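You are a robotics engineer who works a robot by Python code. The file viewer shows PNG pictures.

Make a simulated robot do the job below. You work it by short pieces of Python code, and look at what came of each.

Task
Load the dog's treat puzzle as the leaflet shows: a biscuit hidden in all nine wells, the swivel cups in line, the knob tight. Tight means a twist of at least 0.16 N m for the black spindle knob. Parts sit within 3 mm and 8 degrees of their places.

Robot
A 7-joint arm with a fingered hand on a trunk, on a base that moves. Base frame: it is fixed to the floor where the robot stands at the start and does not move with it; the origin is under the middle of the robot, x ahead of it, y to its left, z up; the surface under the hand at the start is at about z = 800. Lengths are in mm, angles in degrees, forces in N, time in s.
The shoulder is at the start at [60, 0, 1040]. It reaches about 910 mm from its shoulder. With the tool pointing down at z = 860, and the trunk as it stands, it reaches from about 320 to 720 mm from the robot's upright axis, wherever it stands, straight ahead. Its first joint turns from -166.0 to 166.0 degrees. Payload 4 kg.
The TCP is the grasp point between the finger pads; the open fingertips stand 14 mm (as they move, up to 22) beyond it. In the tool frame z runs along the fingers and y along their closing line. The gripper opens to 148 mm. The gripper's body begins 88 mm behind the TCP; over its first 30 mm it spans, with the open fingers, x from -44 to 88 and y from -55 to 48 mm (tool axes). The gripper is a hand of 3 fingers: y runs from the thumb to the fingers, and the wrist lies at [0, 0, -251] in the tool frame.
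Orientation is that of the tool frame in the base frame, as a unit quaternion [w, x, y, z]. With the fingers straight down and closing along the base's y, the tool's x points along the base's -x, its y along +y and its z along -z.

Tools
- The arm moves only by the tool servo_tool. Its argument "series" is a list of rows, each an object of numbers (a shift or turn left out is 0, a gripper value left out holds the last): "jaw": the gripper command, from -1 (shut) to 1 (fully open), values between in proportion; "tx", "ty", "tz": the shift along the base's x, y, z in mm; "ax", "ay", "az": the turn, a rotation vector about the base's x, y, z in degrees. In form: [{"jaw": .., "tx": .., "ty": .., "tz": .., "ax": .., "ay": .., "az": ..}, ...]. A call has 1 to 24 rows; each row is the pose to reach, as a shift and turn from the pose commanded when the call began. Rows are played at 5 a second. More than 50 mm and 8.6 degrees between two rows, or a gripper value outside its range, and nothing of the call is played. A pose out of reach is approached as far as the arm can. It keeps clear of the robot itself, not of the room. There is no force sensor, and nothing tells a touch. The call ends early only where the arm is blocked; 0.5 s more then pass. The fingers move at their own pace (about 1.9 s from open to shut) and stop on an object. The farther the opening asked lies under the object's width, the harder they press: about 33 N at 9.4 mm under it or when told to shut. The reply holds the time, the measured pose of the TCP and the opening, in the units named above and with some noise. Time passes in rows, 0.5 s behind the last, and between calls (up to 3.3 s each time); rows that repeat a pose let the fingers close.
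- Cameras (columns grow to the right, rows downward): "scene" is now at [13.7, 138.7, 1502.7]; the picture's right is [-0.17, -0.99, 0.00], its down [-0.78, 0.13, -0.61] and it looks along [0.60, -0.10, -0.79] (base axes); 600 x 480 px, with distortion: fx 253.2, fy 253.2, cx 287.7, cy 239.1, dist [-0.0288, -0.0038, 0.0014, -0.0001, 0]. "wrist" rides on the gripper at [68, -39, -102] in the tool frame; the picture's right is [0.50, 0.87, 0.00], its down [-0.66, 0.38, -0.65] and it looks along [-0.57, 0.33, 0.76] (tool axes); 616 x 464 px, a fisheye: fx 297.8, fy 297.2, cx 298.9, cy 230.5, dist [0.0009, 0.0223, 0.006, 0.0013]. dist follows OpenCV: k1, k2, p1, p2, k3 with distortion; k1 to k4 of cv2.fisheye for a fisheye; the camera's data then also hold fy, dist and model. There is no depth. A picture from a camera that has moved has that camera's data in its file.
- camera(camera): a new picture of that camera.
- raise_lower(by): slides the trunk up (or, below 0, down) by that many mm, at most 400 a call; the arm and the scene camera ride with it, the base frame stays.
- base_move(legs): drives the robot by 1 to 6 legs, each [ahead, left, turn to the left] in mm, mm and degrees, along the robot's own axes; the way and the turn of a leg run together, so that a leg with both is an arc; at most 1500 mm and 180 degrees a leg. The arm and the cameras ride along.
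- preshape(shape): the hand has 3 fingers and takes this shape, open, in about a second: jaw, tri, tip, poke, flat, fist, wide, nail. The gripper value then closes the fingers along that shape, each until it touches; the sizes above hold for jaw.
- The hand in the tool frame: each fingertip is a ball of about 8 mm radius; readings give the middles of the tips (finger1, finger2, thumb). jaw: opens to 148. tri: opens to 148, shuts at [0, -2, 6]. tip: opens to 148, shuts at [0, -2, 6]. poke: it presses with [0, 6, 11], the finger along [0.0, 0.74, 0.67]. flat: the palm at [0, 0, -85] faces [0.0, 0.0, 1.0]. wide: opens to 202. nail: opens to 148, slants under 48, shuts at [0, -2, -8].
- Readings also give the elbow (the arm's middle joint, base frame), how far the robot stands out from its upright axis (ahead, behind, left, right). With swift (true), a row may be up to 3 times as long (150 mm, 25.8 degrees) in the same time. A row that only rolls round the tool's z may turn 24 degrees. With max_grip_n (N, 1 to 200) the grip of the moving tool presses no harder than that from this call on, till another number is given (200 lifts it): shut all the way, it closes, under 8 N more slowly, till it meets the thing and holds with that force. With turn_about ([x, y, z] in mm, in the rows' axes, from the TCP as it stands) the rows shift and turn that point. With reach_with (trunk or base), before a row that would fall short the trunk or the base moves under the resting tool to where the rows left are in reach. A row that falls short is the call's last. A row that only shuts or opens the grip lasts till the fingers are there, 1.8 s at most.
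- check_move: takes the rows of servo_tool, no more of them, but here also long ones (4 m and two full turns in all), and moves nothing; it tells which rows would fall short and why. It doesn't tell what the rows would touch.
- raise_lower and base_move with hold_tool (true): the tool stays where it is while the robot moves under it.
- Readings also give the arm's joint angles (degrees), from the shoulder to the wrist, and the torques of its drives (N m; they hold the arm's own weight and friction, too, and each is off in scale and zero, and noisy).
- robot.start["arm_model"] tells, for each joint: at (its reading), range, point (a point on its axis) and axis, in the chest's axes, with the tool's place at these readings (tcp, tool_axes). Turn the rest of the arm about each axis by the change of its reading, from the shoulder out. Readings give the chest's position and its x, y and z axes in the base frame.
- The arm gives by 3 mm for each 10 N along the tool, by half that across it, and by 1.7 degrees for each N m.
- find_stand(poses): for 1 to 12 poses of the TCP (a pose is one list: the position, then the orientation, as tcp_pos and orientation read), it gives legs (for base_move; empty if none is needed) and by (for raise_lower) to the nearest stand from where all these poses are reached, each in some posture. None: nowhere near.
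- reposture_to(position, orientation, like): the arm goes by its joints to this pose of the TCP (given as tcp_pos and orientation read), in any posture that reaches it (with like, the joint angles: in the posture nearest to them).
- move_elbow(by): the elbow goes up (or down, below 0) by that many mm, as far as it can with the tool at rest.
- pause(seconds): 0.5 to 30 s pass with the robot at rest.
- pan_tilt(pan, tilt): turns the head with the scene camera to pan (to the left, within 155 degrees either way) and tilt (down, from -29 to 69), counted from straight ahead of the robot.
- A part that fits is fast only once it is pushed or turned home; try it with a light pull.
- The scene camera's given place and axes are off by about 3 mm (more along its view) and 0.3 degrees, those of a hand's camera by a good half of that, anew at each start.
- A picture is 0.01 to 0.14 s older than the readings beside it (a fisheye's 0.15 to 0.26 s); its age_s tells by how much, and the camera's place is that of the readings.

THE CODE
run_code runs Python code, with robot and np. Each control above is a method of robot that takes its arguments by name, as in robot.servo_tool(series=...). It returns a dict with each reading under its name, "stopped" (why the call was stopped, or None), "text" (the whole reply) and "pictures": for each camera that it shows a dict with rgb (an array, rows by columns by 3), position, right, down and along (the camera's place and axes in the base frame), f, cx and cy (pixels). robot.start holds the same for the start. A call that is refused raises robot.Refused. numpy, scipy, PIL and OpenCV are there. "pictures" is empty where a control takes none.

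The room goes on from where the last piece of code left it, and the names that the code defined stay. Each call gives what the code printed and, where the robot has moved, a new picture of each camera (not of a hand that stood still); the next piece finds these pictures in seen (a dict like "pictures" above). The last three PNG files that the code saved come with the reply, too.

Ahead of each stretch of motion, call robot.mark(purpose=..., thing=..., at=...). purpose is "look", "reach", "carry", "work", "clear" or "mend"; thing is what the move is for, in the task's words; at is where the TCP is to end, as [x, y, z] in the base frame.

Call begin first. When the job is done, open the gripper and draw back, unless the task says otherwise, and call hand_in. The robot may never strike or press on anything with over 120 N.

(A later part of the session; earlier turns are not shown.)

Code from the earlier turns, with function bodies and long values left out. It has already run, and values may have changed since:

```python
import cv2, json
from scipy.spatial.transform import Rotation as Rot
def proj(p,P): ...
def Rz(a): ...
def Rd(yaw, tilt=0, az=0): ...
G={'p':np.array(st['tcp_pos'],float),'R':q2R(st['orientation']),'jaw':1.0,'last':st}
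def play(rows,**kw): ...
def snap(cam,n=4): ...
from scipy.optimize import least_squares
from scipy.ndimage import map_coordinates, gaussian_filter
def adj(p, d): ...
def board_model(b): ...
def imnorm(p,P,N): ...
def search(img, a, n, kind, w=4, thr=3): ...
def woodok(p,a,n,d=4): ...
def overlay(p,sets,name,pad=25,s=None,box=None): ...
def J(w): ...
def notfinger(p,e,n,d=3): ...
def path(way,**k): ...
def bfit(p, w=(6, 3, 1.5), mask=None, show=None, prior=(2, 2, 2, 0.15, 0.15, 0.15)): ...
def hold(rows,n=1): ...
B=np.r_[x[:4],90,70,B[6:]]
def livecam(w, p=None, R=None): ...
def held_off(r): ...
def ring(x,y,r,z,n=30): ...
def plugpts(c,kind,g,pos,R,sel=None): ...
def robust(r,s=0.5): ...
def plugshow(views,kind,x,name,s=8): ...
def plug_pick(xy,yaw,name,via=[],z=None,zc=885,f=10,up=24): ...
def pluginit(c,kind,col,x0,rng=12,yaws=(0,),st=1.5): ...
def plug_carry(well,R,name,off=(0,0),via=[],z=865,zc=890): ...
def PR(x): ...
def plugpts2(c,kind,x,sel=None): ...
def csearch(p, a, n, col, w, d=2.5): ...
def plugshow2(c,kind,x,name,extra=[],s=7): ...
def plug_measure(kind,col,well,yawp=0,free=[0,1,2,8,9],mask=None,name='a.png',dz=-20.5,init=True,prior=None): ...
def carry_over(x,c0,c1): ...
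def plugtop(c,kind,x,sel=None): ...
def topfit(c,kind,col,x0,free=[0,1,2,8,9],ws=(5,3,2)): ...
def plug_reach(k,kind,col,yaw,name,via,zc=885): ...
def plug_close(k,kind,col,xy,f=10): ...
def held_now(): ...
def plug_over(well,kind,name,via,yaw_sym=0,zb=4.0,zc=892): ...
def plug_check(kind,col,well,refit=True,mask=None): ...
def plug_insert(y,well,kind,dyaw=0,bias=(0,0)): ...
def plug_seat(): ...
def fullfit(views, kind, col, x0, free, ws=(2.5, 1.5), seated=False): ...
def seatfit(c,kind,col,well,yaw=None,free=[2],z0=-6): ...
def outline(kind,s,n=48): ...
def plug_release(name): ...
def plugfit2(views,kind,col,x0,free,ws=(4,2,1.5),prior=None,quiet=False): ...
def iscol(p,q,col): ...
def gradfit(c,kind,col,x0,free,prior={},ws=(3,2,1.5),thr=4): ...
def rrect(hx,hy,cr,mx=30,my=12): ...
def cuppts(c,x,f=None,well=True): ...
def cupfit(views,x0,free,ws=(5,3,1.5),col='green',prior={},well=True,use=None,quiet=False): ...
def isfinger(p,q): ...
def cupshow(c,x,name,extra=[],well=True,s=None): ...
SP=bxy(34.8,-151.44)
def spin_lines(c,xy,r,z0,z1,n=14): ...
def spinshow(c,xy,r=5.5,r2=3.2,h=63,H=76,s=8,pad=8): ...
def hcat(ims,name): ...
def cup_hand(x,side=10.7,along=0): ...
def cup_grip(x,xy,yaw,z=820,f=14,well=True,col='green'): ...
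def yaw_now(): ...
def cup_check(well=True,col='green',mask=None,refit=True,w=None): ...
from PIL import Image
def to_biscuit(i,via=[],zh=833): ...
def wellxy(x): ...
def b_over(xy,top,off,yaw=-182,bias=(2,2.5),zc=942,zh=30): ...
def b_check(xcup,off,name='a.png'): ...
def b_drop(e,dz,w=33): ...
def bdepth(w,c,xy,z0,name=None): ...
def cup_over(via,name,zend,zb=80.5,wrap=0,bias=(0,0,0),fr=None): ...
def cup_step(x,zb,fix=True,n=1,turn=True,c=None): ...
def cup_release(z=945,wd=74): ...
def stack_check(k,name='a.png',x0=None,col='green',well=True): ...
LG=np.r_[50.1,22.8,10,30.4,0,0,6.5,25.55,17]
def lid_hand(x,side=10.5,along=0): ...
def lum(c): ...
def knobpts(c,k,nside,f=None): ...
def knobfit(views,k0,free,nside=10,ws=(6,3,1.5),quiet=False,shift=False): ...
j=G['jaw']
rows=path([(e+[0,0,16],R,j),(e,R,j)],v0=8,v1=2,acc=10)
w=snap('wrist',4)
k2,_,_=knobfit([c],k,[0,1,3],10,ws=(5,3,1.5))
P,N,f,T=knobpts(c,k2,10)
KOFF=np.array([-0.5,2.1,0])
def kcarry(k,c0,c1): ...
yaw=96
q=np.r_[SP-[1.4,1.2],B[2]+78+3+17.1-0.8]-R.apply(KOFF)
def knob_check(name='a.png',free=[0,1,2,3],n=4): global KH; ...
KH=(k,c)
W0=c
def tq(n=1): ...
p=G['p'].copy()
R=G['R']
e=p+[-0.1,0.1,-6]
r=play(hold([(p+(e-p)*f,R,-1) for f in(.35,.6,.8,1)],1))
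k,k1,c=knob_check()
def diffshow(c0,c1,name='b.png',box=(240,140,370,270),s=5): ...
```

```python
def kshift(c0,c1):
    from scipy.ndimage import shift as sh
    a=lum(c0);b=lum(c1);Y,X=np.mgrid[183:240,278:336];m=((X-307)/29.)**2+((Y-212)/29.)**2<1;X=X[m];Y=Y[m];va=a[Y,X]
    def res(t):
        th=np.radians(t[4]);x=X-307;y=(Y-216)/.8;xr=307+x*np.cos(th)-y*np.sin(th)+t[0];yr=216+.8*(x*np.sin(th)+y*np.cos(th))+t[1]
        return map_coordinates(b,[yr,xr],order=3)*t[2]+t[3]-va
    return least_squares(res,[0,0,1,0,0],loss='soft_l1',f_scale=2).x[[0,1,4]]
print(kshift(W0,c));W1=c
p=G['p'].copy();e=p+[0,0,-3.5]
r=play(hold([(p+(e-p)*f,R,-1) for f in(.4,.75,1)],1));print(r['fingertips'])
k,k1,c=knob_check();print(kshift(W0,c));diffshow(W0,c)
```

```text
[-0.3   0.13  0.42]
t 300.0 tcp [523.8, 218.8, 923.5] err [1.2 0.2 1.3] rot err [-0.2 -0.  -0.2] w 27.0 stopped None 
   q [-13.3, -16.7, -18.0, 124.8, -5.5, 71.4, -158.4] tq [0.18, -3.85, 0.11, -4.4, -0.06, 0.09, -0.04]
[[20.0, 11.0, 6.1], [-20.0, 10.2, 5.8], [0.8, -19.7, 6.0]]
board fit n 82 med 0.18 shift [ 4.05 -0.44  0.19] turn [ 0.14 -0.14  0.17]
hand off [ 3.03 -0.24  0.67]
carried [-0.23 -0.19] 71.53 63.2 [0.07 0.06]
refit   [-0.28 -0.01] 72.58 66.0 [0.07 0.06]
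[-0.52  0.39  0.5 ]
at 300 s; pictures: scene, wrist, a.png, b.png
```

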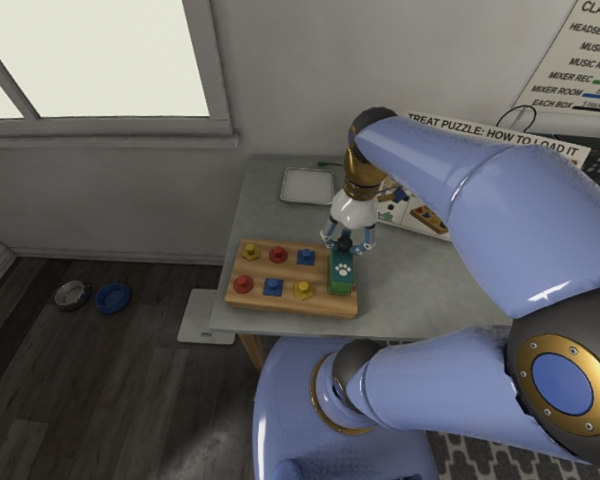

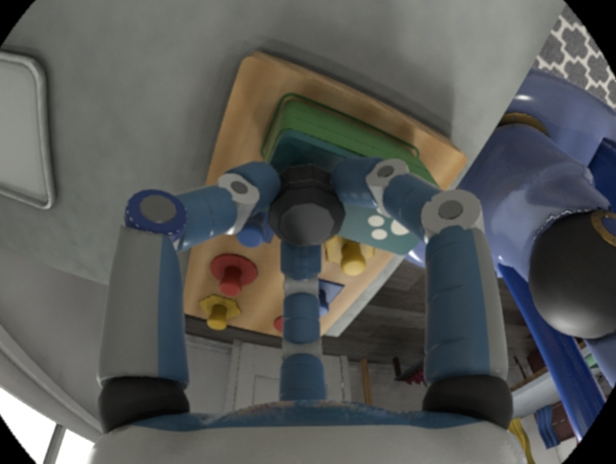

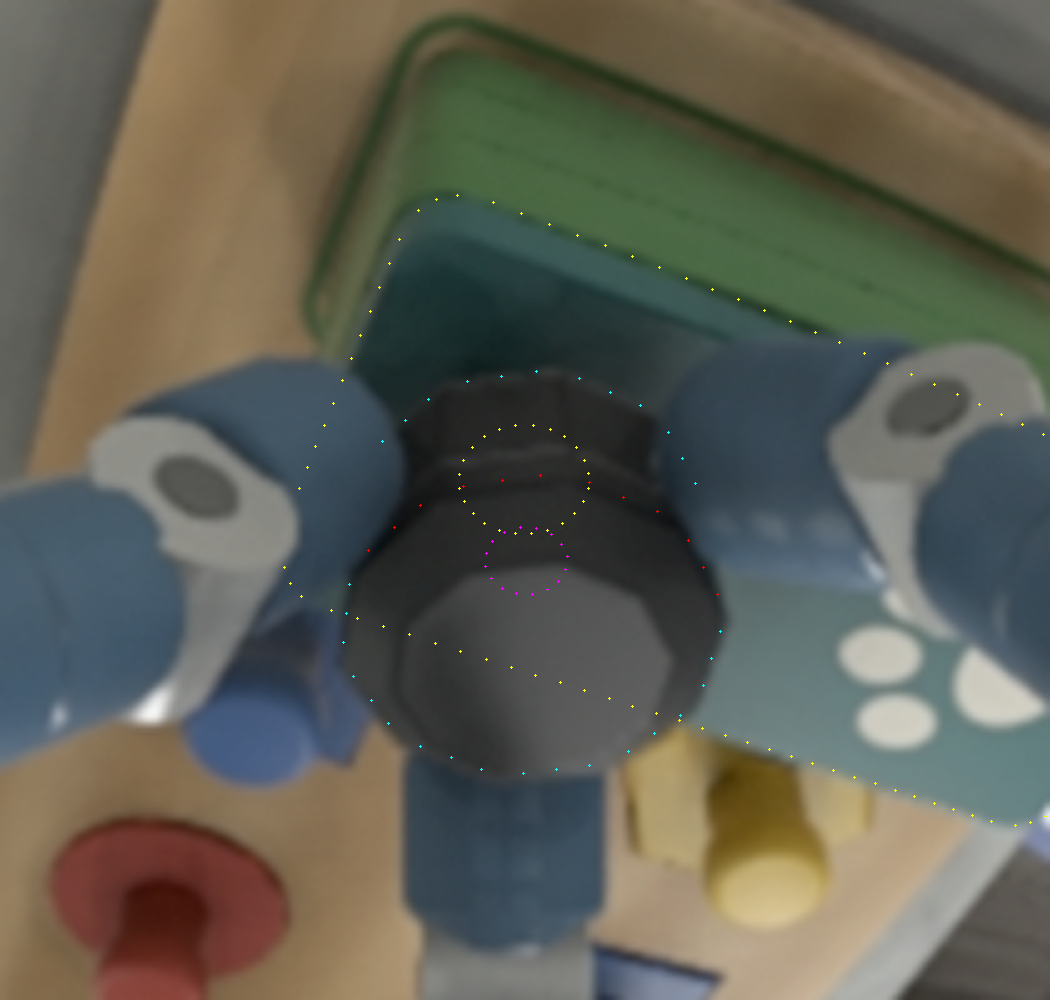

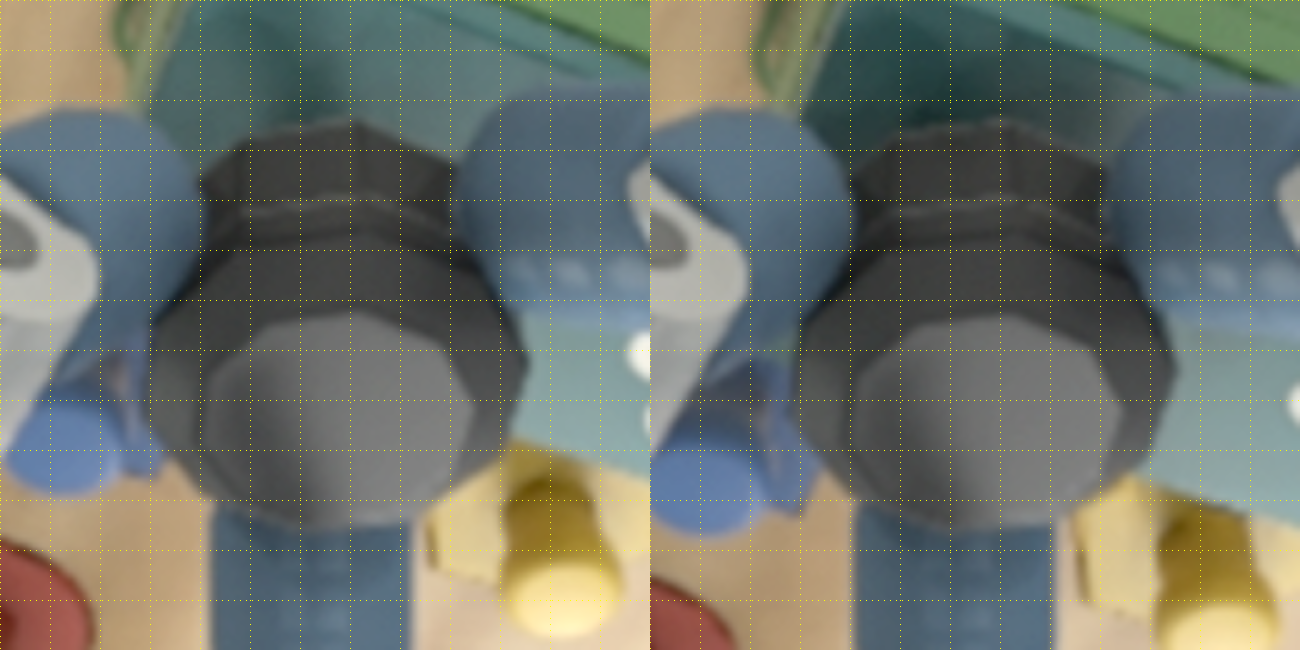

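```python
W2=c
p=G['p'].copy();e=p+[0,0,-3]
r=play(hold([(p+(e-p)*f,R,-1) for f in(.4,.75,1)],1));print(r['fingertips'])
k,k1,c=knob_check();print(kshift(W0,c));diffshow(W0,c)
```

```text
t 300.9 tcp [522.4, 219.4, 920.8] err [-0.2  0.8  1.6] rot err [-0.1  0.1 -0.2] w 27.0 stopped None 
   q [-13.3, -16.5, -18.1, 125.2, -5.4, 70.8, -158.5] tq [0.63, -3.72, -0.44, -3.81, -0.6, 0.47, -0.03]
[[20.0, 11.0, 6.1], [-20.0, 10.2, 5.8], [0.8, -19.7, 6.0]]
board fit n 88 med 0.14 shift [3.44 0.   0.41] turn [ 0.13 -0.13  0.14]
hand off [3.01 0.51 1.09]
carried [-0.24  0.34] 68.83 63.3 [-0.    0.02]
refit   [-0.41  0.99] 69.5 63.2 [-0.    0.02]
[-0.92  0.31  0.49]
at 301 s; pictures: scene, wrist, a.png, b.png
```

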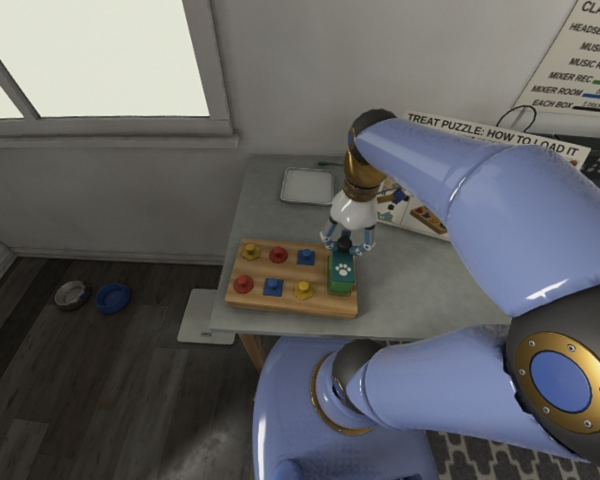

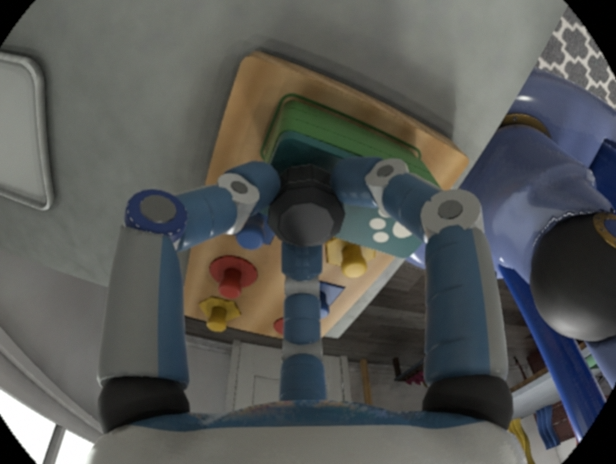

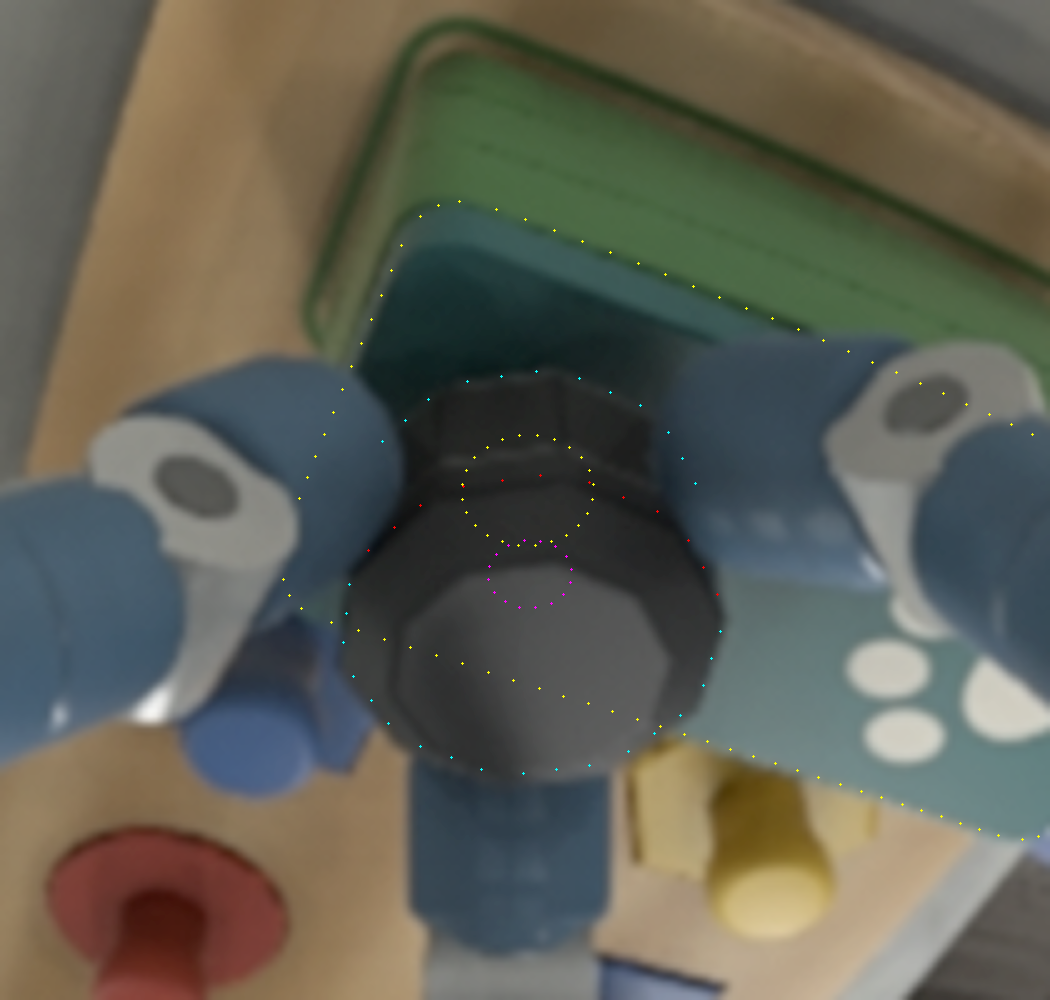

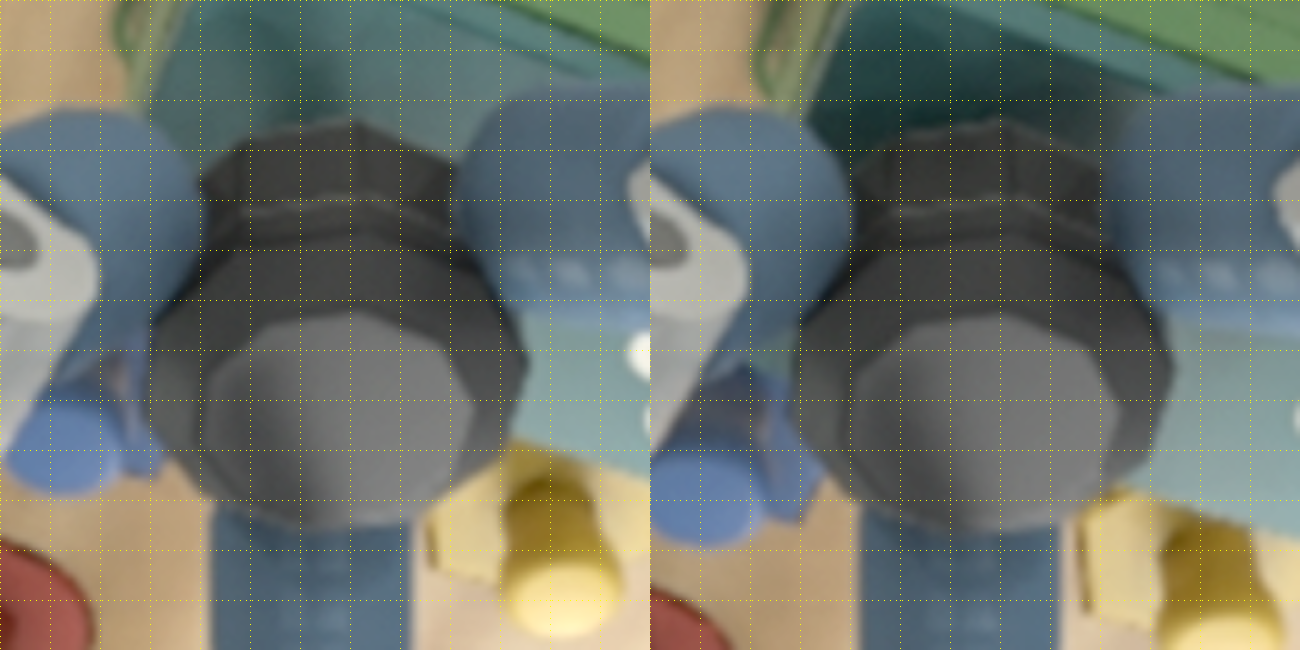

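```python
AM=robot.start['arm_model']
def fk(r):
    q=np.array(r['joint angles'])-np.array(AM['at']);pts=np.array(AM['point'],float);ax=np.array(AM['axis'],float);t=np.array(AM['tcp'],float)
    for i in range(7):
        Rm=Rot.from_rotvec(ax[i]/np.linalg.norm(ax[i])*np.radians(q[i]));o=pts[i].copy()
        pts[i+1:]=Rm.apply(pts[i+1:]-o)+o if i<6 else pts[i+1:];ax[i+1:]=Rm.apply(ax[i+1:]) if i<6 else ax[i+1:];t=Rm.apply(t-o)+o
    C=np.array(r['chest axes']).T;o=np.array(r['chest position'])
    return pts@C.T+o,ax@C.T,C@t+o
def wrench(r,t0,tq=None):
    pts,ax,t=fk(r);Jv=np.cross(ax,(t-pts)/1000.);dt=np.array(r['joint torques'] if tq is None else tq)-t0
    sg=np.array([.25,.5,.25,.2,.06,.06,.04]);A=np.c_[Jv,ax[:,2]]
    s=np.linalg.lstsq(-A/sg[:,None],dt/sg,rcond=None)[0];return s
T0=np.array([0.05,-3.8,0.3,-4.35,0.04,0.03,0.0])
print(fk(G['last'])[2],fk(G['last'])[1].round(2));print('force on hand, twist',wrench(G['last'],T0))
rc=robot.camera(camera='wrist');print(rc.keys());print(rc['text'])
```

```text
[523.2  219.54 914.05] [[ 0.   -0.   -1.  ]
 [-0.68  0.73 -0.  ]
 [-0.21 -0.19  0.96]
 [-0.43  0.9   0.09]
 [ 0.84  0.43 -0.33]
 [-0.46  0.89 -0.  ]
 [-0.   -0.   -1.  ]]
force on hand, twist [ 0.34  3.15  0.26 -0.03]
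dict_keys(['stopped', 'text', 'taken', 'pictures'])
taken
at 301 s; pictures: none, as the robot has not moved
```

```python
robot.mark(purpose='work',thing='spindle knob',at=[G['p'][0],G['p'][1],914])
AX=(G['p']+G['R'].apply(KOFF))[:2]+[0.1,0.7];print(AX)
YAW=96.
def screw(dyaw,dz,step=8.4,n_hold=0,ease=True,**kw):
    global YAW
    n=int(np.ceil(abs(dyaw)/step));z0=G['p'][2];rows=[]
    for f in np.arange(1,n+1)/n:
        R=Rd(YAW+dyaw*f);rows.append((np.r_[AX,z0+dz*f]-R.apply(KOFF),R,-1))
    YAW+=dyaw;r=play(hold(rows,n_hold),**kw);print('yaw',YAW,'tips',r['fingertips'],'F,twist',wrench(r,T0));return r
W3=c
r=screw(-92,-1.5,n_hold=1)
k,k1,c=knob_check();print(kshift(W0,c));diffshow(W3,c)
```

```text
[520.52 219.62]
t 303.5 tcp [521.7, 216.4, 919.3] err [ 1.5 -1.1  1.6] rot err [ 0.1 -0.1  0.2] w 27.0 stopped None 
   q [2.0, -16.2, -6.0, 125.8, -1.7, 70.2, -71.7] tq [0.13, -2.81, -0.34, -3.4, 0.06, 0.04, 0.04]
yaw 4.0 tips [[20.0, 11.0, 6.1], [-20.0, 10.2, 5.8], [0.8, -19.7, 6.0]] F,twist [-0.03  0.13  3.09  0.06]
board fit n 40 med 0.51 shift [-5.29 -3.9   0.59] turn [ 0.01 -0.01  0.5 ]
hand off [-3.52 -4.05  1.48]
carried [-4.09 -1.65] 68.06 -28.2 [ 0.26 -0.13]
refit   [-4.27 -1.86] 70.15 -28.8 [ 0.26 -0.13]
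[-1.01  2.12 -2.31]
at 303 s; pictures: scene, wrist, a.png, b.png
```

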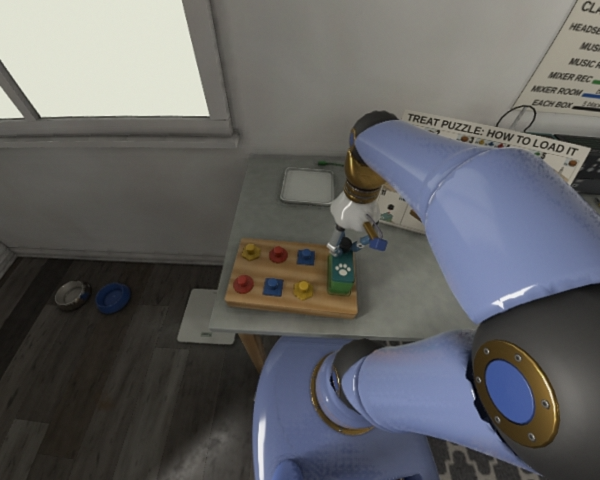

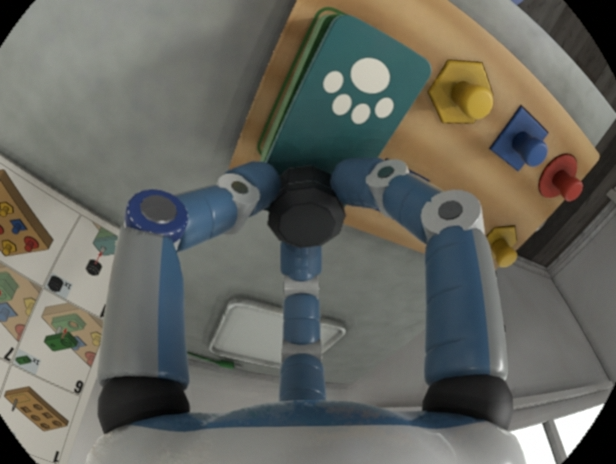

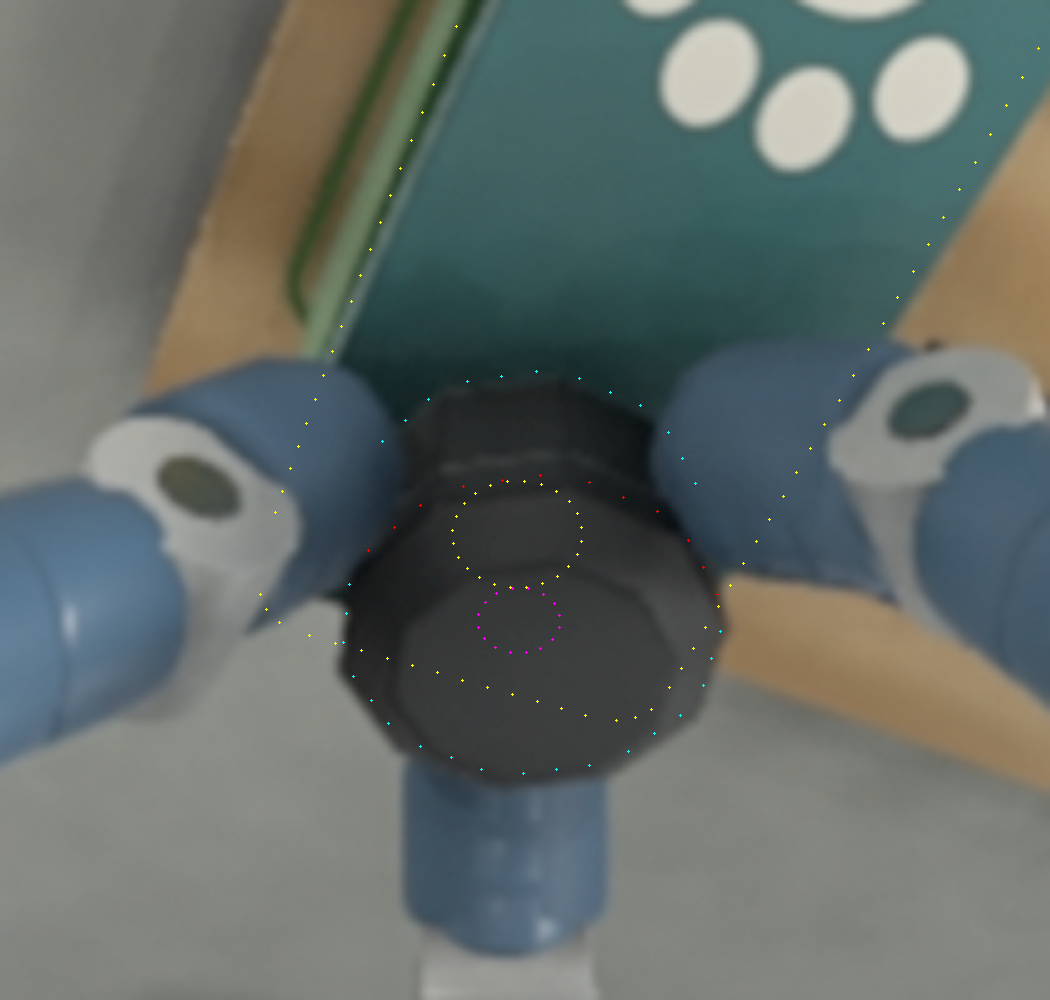

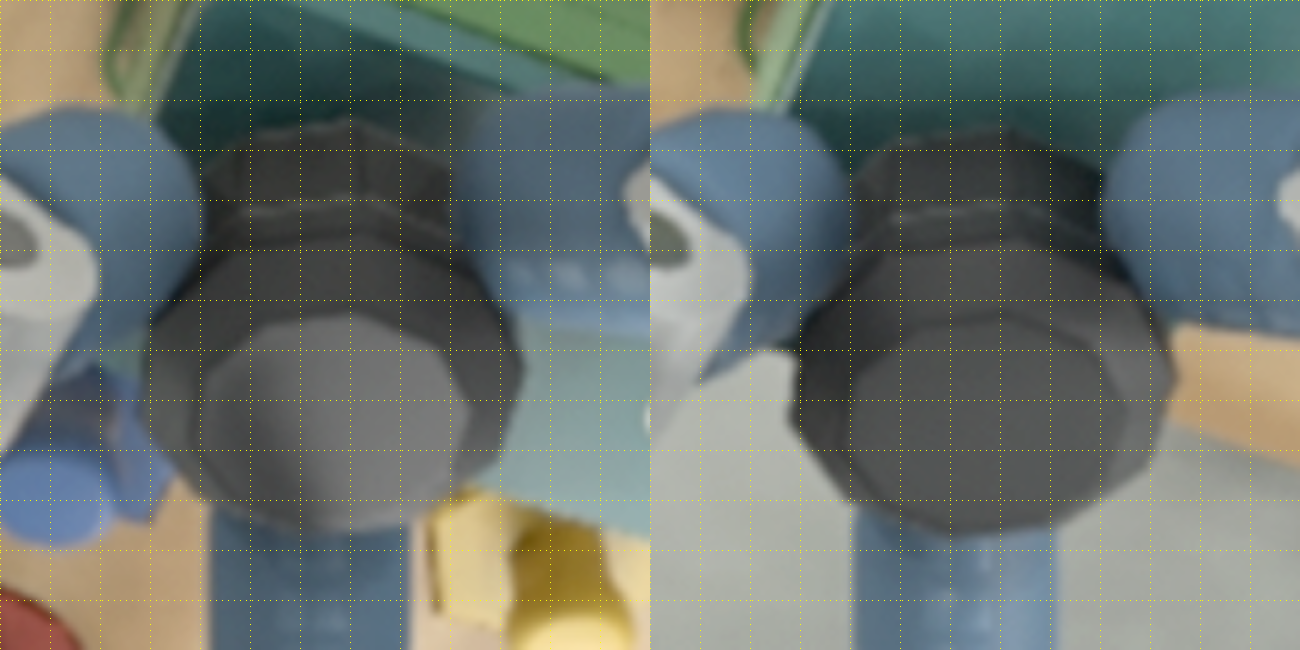

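```python
W4=c
def hfit(w,ws=(3.5,2,1.5),quiet=False):
    # camera pose from the commanded pose and known bias, refined on the unhidden board features
    c0=livecam(w);c0['position']=c0['position']+[1.4,1.2,1.0]+G['R'].apply([.87,-1.57,0]);P,N,kind=board_model(B);d=np.zeros(6)
    # hide what lies behind the stack
    a=np.radians(B[3]);U=np.array([[np.cos(a),np.sin(a)],[-np.sin(a),np.cos(a)]]);vis=np.ones(len(P),bool)
    for t in np.linspace(0,1,40):
        Q=P+(c0['position']-P)*t;uv=(Q[:,:2]-SP)@U.T;vis&=~((uv[:,0]>-82)&(uv[:,0]<21.5)&(np.abs(uv[:,1])<24.5)&(Q[:,2]<900))
    P,N,kind=P[vis],N[vis],kind[vis]
    for ww in ws:
        c=adj(c0,d);a,n=imnorm(c,P,N);e,ok=search(c['rgb'][...,0].astype(float),a,n,kind,ww,4);ok&=woodok(c,e,n,3)&notfinger(c,e,n)
        def res(d):
            r=(((proj(adj(c0,d),P)-e)*n).sum(1))[ok]/0.5;return np.r_[np.sign(r)*np.sqrt(2*np.log1p(r*r/2)),d/np.array((1,1,1,.15,.15,.15))]
        d=least_squares(res,d).x
    c=adj(c0,d);rr=(((proj(c,P)-e)*n).sum(1))[ok]
    if not quiet:print('board fit n',ok.sum(),'med',np.median(np.abs(rr)).round(2),'dev',c['position']-c0['position'])
    return c
def kstate(name='a.png',kyaw=None):
    w=snap('wrist',4);c=hfit(w);k0=kcarry(*KH,c);k0[:2]=SP;k0[6:8]=0;k0[2]+=1
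    if kyaw is not None:k0[3]=kyaw
    k,cst,_=knobfit([c],k0,[2,3],10,ws=(5,2.5,1.5),quiet=True)
    k2,_,_=knobfit([c],k,[0,1,3],10,ws=(2,1.5),quiet=True)
    print('knob underside over board',round(k[2]-B[2],2),'yaw',round(k[3],1),'rel. hand',round((k2[3]-YAW+18)%36-18,1),'xy',k2[:2]-SP,'cost',round(cst,2),'| in hand',round(G['p'][2]-k[2],1))
    P,N,f,T=knobpts(c,k,10);xl=np.r_[SP,B[2]+54,B[3],LG]
    overlay(c,[(T,(255,0,0)),(P,(0,255,255)),(cuppts(c,xl,well=False)[0][:-24],(255,255,0)),(board_model(B)[0],(255,0,255))],name,box=(150,10,460,300),s=4)
    return k,c
k,c=kstate()
try: r=screw(-232,-1.0,step=14,n_hold=1)
except robot.Refused as ex:
    print(ex);YAW=4.;r=screw(-232,-1.0,step=14,n_hold=1,swift=True)
k,c=kstate();diffshow(W4,c)
```

```text
board fit n 25 med 0.59 dev [-0.85 -0.45  0.54]
knob underside over board 68.37 yaw -28.9 rel. hand 1.9 xy [0.7  1.41] cost 0.69 | in hand 14.9
t 307.2 tcp [522.6, 219.6, 917.6] err [ 0.2 -1.1  0.9] rot err [-0.1 -0.2  0.2] w 27.6 stopped None 
   q [46.0, -18.4, 29.7, 125.6, 9.4, 70.7, 146.8] tq [0.07, -1.33, -1.25, -3.24, -0.01, 0.24, 0.0]
yaw -228.0 tips [[20.0, 11.0, 6.1], [-20.3, 11.7, 5.1], [0.8, -19.7, 6.0]] F,twist [0.64 0.73 2.78 0.05]
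board fit n 28 med 0.67 dev [ 0.27 -0.78  0.47]
knob underside over board 69.04 yaw 113.8 rel. hand 17.1 xy [-1.52  0.4 ] cost 0.0 | in hand 13.3
at 307 s; pictures: scene, wrist, a.png, b.png
```

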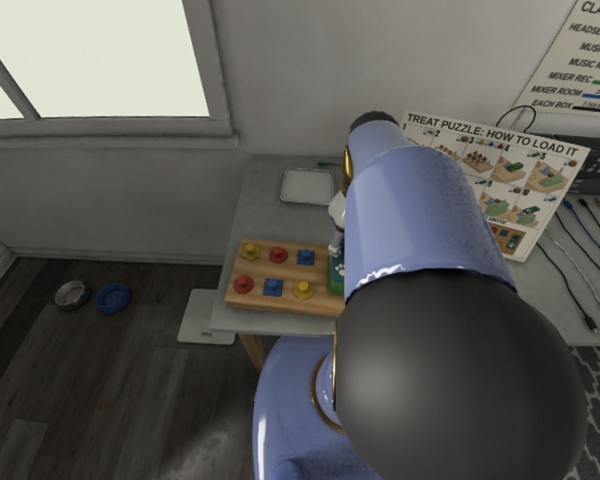

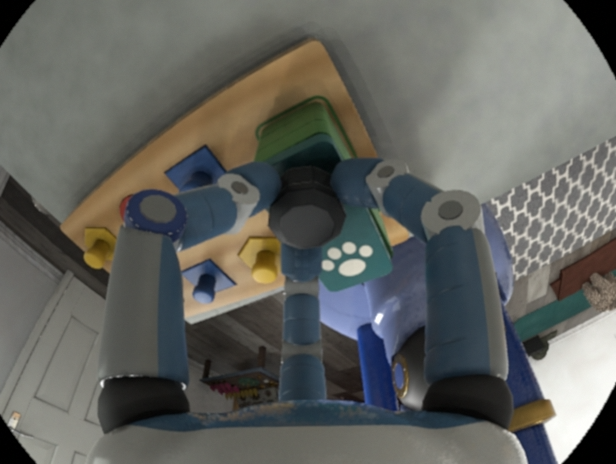

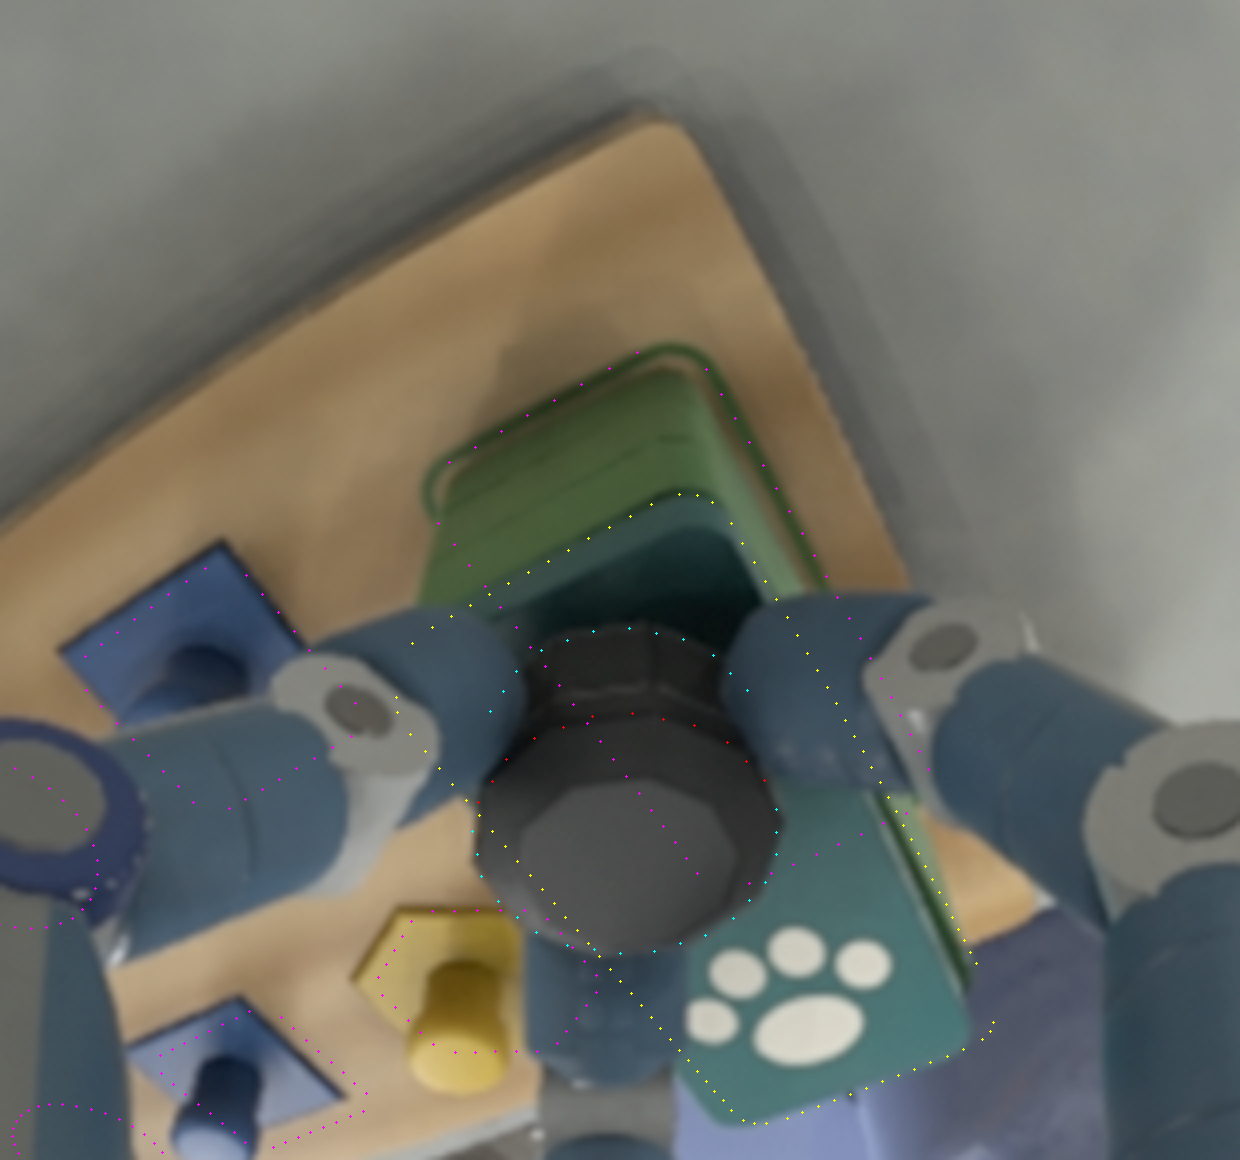

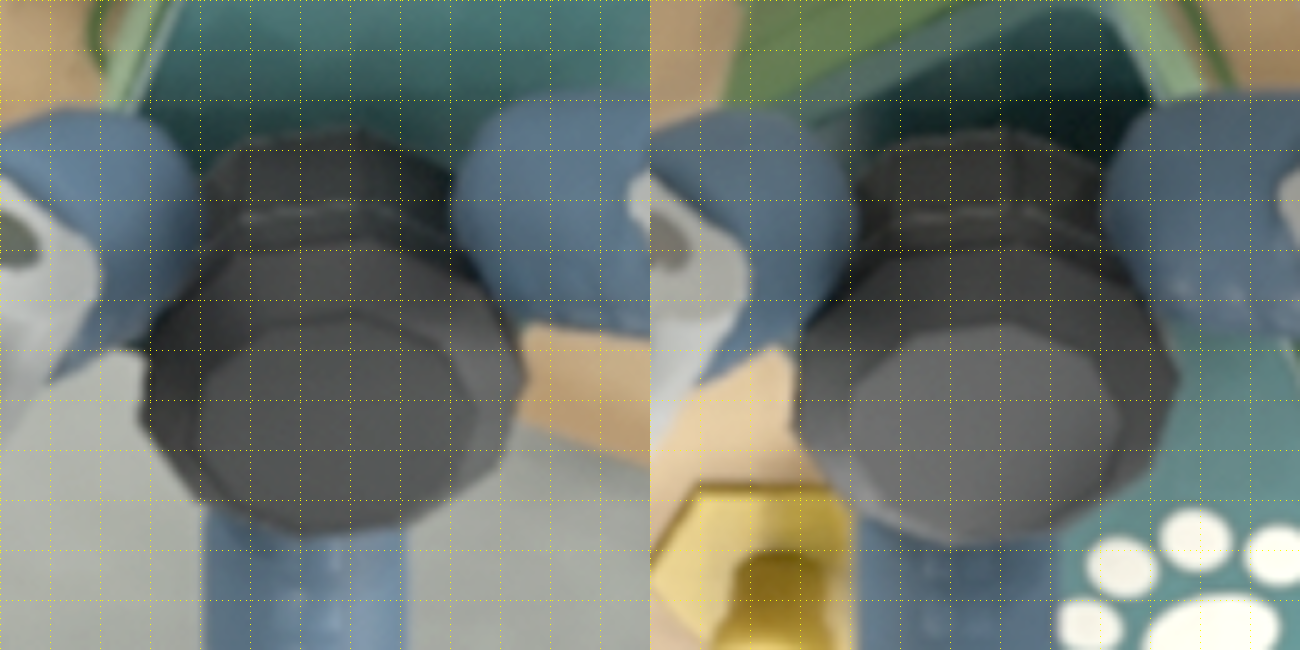

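```python
W5=c
def cam0(w,p=None,R=None):
    R=G['R'] if R is None else R;c0=livecam(w,p,R);c0['position']=c0['position']+[1.4,1.2,1.0]+R.apply([.87,-1.57,0]);return c0
B0=np.array(B,float).copy();SP0=np.array(SP).copy()
def Bfrom(t):
    # board moved: spindle shifted by t[:2], turned by t[2] about the spindle
    b=B0.copy();b[:2]=SP0+t[:2]+Rz(t[2]).apply(np.r_[B0[:2]-SP0,0])[:2];b[3]=B0[3]+t[2];return b
def visible(c0,P,sp,yaw):
    a=np.radians(yaw);U=np.array([[np.cos(a),np.sin(a)],[-np.sin(a),np.cos(a)]]);vis=np.ones(len(P),bool)
    for t in np.linspace(0,1,40):
        Q=P+(c0['position']-P)*t;uv=(Q[:,:2]-sp)@U.T;vis&=~((uv[:,0]>-82)&(uv[:,0]<21.5)&(np.abs(uv[:,1])<24.5)&(Q[:,2]<900))
    return vis
def boardpose(c0,t0=(0,0,0),ws=(5,3,1.5),name=None,scan=True):
    best=None
    for a0 in (np.arange(-8,8.1,1.5) if scan else [0]):
        t=np.r_[t0,0.].astype(float);t[2]+=a0
        def cam(t): c=dict(c0);c['position']=c0['position']+[0,0,t[3]];return c
        for ww in ws:
            P,N,kind=board_model(Bfrom(t));vis=visible(c0,P,SP0+t[:2],B0[3]+t[2]);c=cam(t)
            a,n=imnorm(c,P,N);e,ok=search(c['rgb'][...,0].astype(float),a,n,kind,ww,4);ok&=woodok(c,e,n,3)&notfinger(c,e,n)&vis
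            s=least_squares(lambda t:np.r_[robust((((proj(cam(t),board_model(Bfrom(t))[0])-e)*n).sum(1))[ok]),t[3]/1.],t);t=s.x
        sc=(np.abs(s.fun)<1).sum()
        if best is None or sc>best[0]:best=(sc,t.copy(),ok.sum())
    t=best[1];print('board: spindle shift',t[:2],'turn',round(t[2],2),'cam dz',round(t[3],2),'inliers',best[0],'/',best[2]);c=cam(t)
    if name: overlay(c,[(board_model(Bfrom(t))[0],(255,0,255))],name,box=(40,0,600,340),s=2)
    return t,c
t5,c5=boardpose(cam0(W5),name='a.png')
R4=Rd(4);t4,c4=boardpose(cam0(W4,np.r_[AX,917.72]-R4.apply(KOFF),R4),name='b.png')
t3,c3=boardpose(cam0(W3,[522.56,218.64,919.22],Rd(96)))
t0_,c0_=boardpose(cam0(W0,[522.66,218.54,931.72],Rd(96)))
```

```text
board: spindle shift [-0.34  0.91] turn -2.94 cam dz 0.14 inliers 44 / 49
board: spindle shift [-0.28  0.07] turn -3.29 cam dz 0.68 inliers 66 / 96
board: spindle shift [ 0.07 -0.02] turn -0.03 cam dz 0.11 inliers 79 / 88
board: spindle shift [-0.15  0.23] turn -0.05 cam dz -0.08 inliers 80 / 89
at 307 s; pictures: a.png, b.png
```

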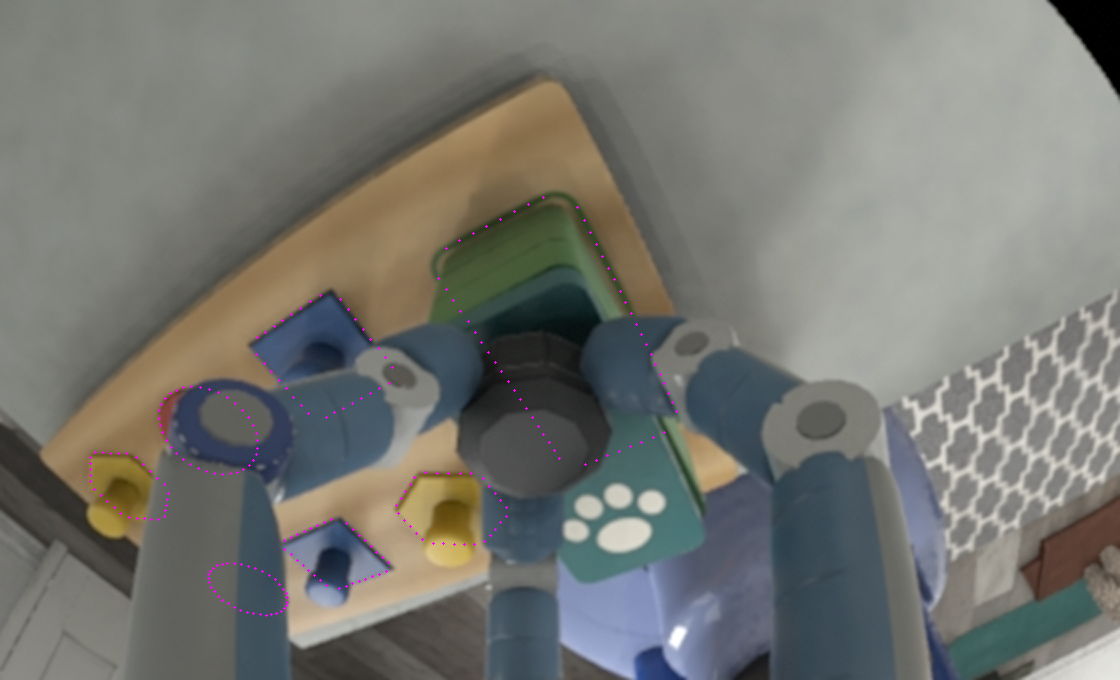

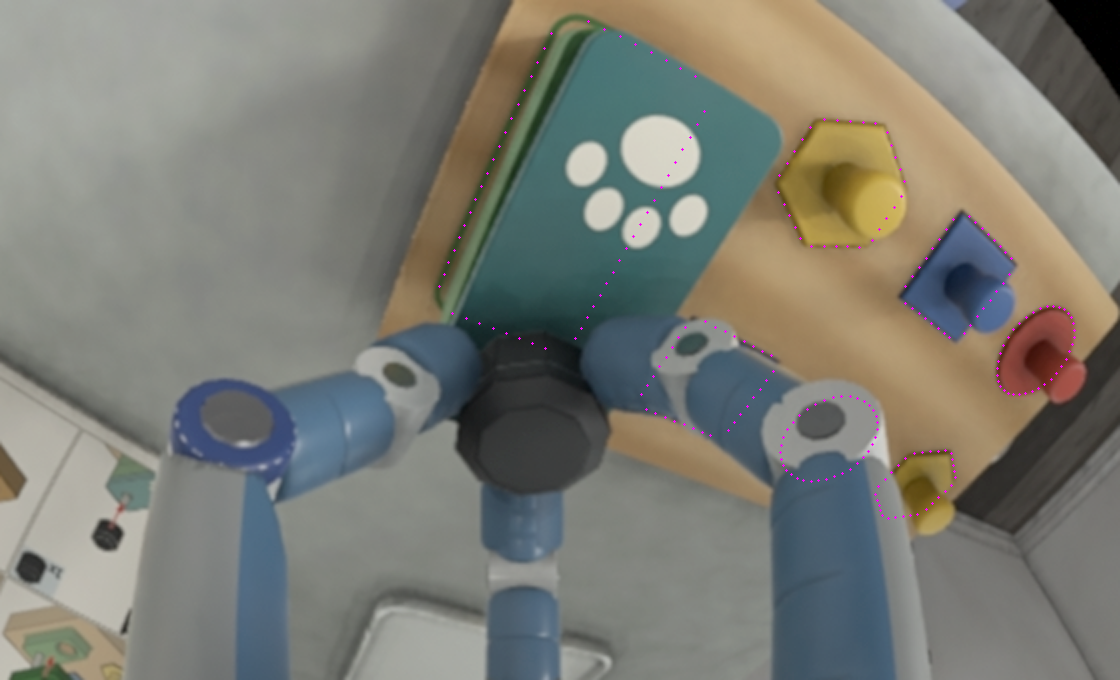

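```python
def relcam(c,t):
    # the camera as seen from the (unmoved) board
    Rm=Rz(-t[2]);c2=dict(c);sp=np.r_[SP0+t[:2],0];c2['position']=Rm.apply(c['position']-sp)+np.r_[SP0,0]
    for k_ in('right','down','along'):c2[k_]=Rm.apply(c[k_])
    return c2
def kfit(c,name=None):
    k0=kcarry(*KH,c);k0[:2]=SP;k0[6:8]=0;best=None
    for z in(0,2,4):
      for dy in(0,12,24):
        k=k0.copy();k[2]+=z;k[3]+=dy
        for ww in(3,1.5):
            P,N,f,T=knobpts(c,k,10);a,n=imnorm(c,P,N);e,ok=search(lum(c),a,n,0,ww,4);ok&=~isfinger(c,e-n*2.5)
            def res(y):
                z_=k.copy();z_[:4]=y;return np.r_[robust((((proj(c,knobpts(c,z_,10,f)[0])-e)*n).sum(1))[ok],.3),(y[:2]-SP)/.3]
            s=least_squares(res,k[:4]);k[:4]=s.x
        sc=np.exp(-s.fun[:-2]**2/2).sum()
        if best is None or sc>best[0]:best=(sc,k.copy())
    k=best[1];print('knob xy',k[:2]-SP,'underside',round(k[2]-B[2],2),'yaw mod 36',round(k[3]%36,1),'score',round(best[0],1))
    P,N,f,T=knobpts(c,k,10);xl=np.r_[SP,B[2]+54,B[3],LG]
    return k,overlay(c,[(T,(255,0,0)),(P,(0,255,255)),(cuppts(c,xl,well=False)[0][:-24],(255,255,0))],name,box=(245,125,365,265),s=5)
ims=[]
for cc,t in((c0_,t0_),(c3,t3),(c4,t4),(c5,t5)):
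    k,im=kfit(relcam(cc,t));ims.append(im)
Image.fromarray(np.vstack([np.hstack(ims[:2]),np.hstack(ims[2:])])).save('a.png')
w=snap('wrist',2);print(w.get('age_s'),np.abs(w['rgb'].astype(float)-W5['rgb']).mean());t6,c6=boardpose(cam0(w))
```

```text
knob xy [ 0.21 -0.29] underside 82.39 yaw mod 36 28.2 score 15.6
knob xy [0.09 0.24] underside 70.73 yaw mod 36 28.5 score 12.1
knob xy [0.15 0.47] underside 70.15 yaw mod 36 9.6 score 16.1
knob xy [0.08 0.12] underside 68.66 yaw mod 36 30.7 score 9.4
0.203 1.1233929504403641
board: spindle shift [-0.32  0.9 ] turn -2.97 cam dz 0.02 inliers 44 / 48
at 307 s; pictures: a.png
```

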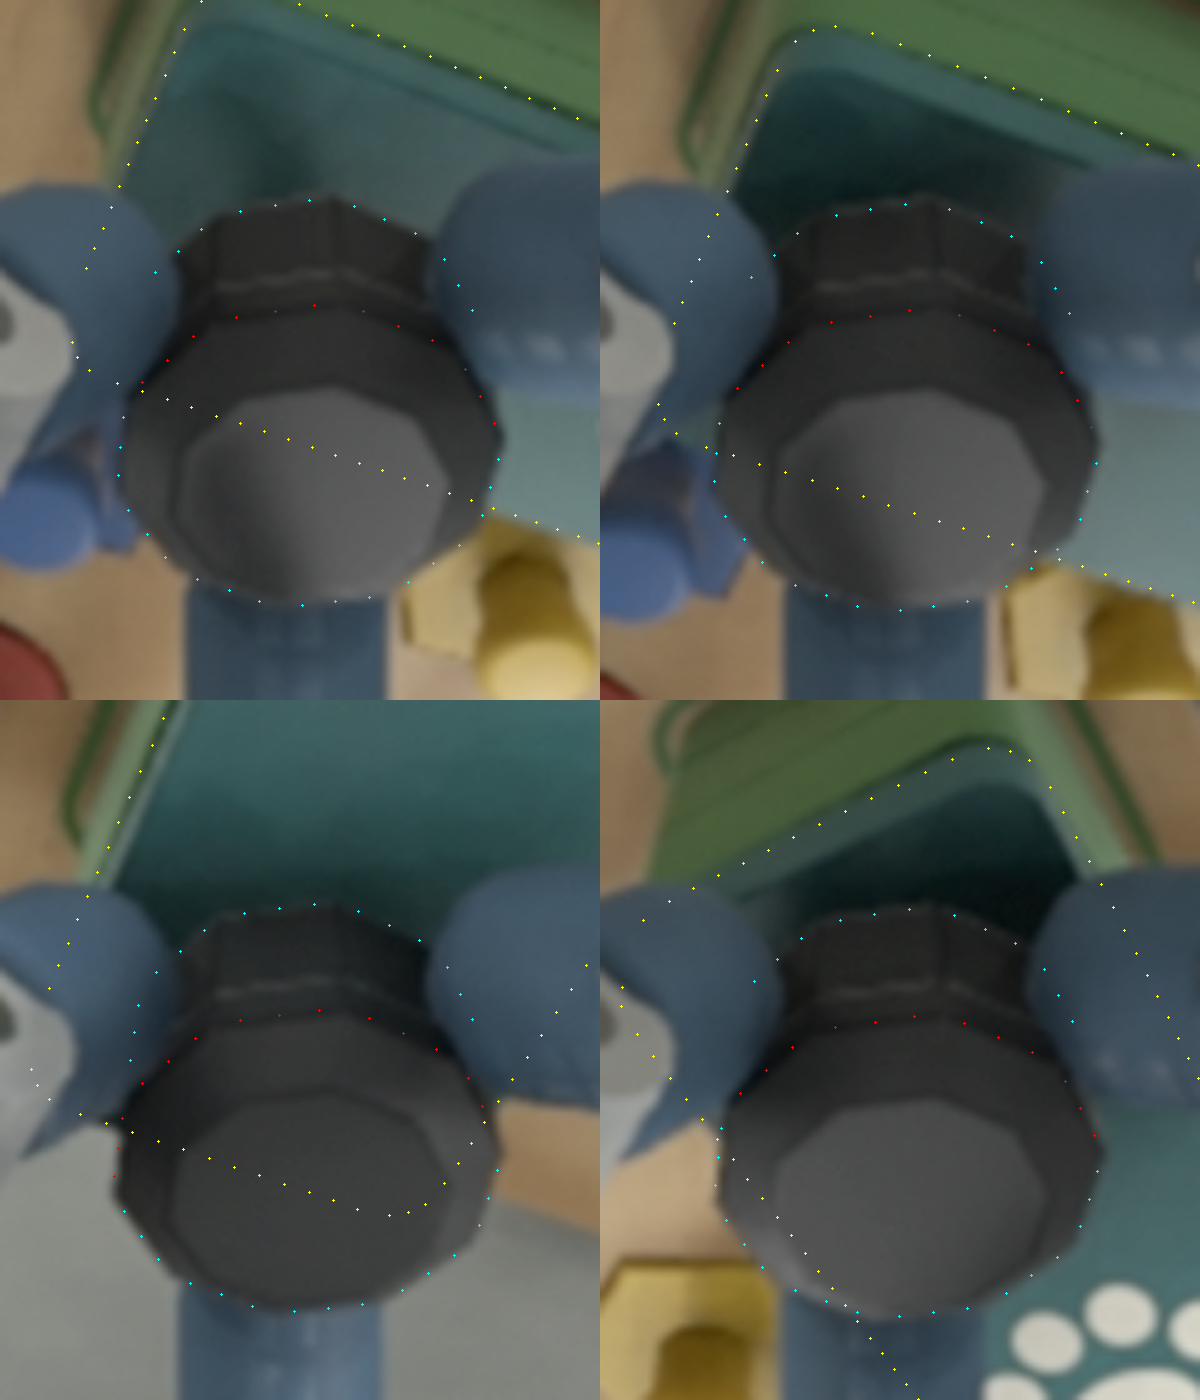

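```python
def ease(total,vmax,v0=6,v1=3,acc=7):
    n=1
    while True:
        k=np.arange(n);v=np.minimum(np.minimum(v0+acc*k,v1+acc*(n-1-k)),vmax)
        if v.sum()>=abs(total):return np.cumsum(v)/v.sum()
        n+=1
def turn_rows(y1,z1,jaw,vmax,**k):
    y0=YAW;z0=G['p'][2];rows=[]
    for f in ease(y1-y0,vmax,**k):
        R=Rd(y0+(y1-y0)*f);rows.append((np.r_[AX,z0+(z1-z0)*f]-R.apply(KOFF),R,jaw))
    return rows
def rewind(y1,z1,f=8,wd=41):
    global YAW
    rows=[(G['p'].copy(),G['R'],J(wd))]+turn_rows(y1,z1,J(wd),23.5,v0=10,v1=6,acc=9);YAW=y1
    rows+=[(rows[-1][0],rows[-1][1],-1)]*2
    r=play(rows,max_grip_n=f);print('tips',r['fingertips'],'F,twist',wrench(r,T0));return r
def look(name='a.png'):
    w=snap('wrist',4);t,c=boardpose(cam0(w),scan=False,ws=(7,4,2,1.5));c=relcam(c,t);k,im=kfit(c)
    Image.fromarray(im).save(name);return k,c
r=rewind(96,917.0)
k,c=look();W6=c;diffshow(W3,c)
```

```text
t 313.7 tcp [523.0, 218.0, 917.0] err [ 0.3 -1.3  0. ] rot err [-0.1  0.4 -0.1] w 28.6 stopped None 
   q [-12.3, -16.1, -17.3, 125.5, -5.0, 70.3, -158.9] tq [-0.42, -3.45, 0.9, -5.0, 0.53, -0.79, 0.08]
tips [[20.0, 11.0, 6.1], [-20.2, 11.2, 6.0], [0.2, -21.3, 5.3]] F,twist [-2.01 -3.24  1.11  0.08]
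board: spindle shift [0.57 0.69] turn 0.02 cam dz -0.26 inliers 77 / 88
knob xy [ 0.22 -0.14] underside 70.03 yaw mod 36 27.2 score 10.1
at 314 s; pictures: scene, wrist, a.png, b.png
```

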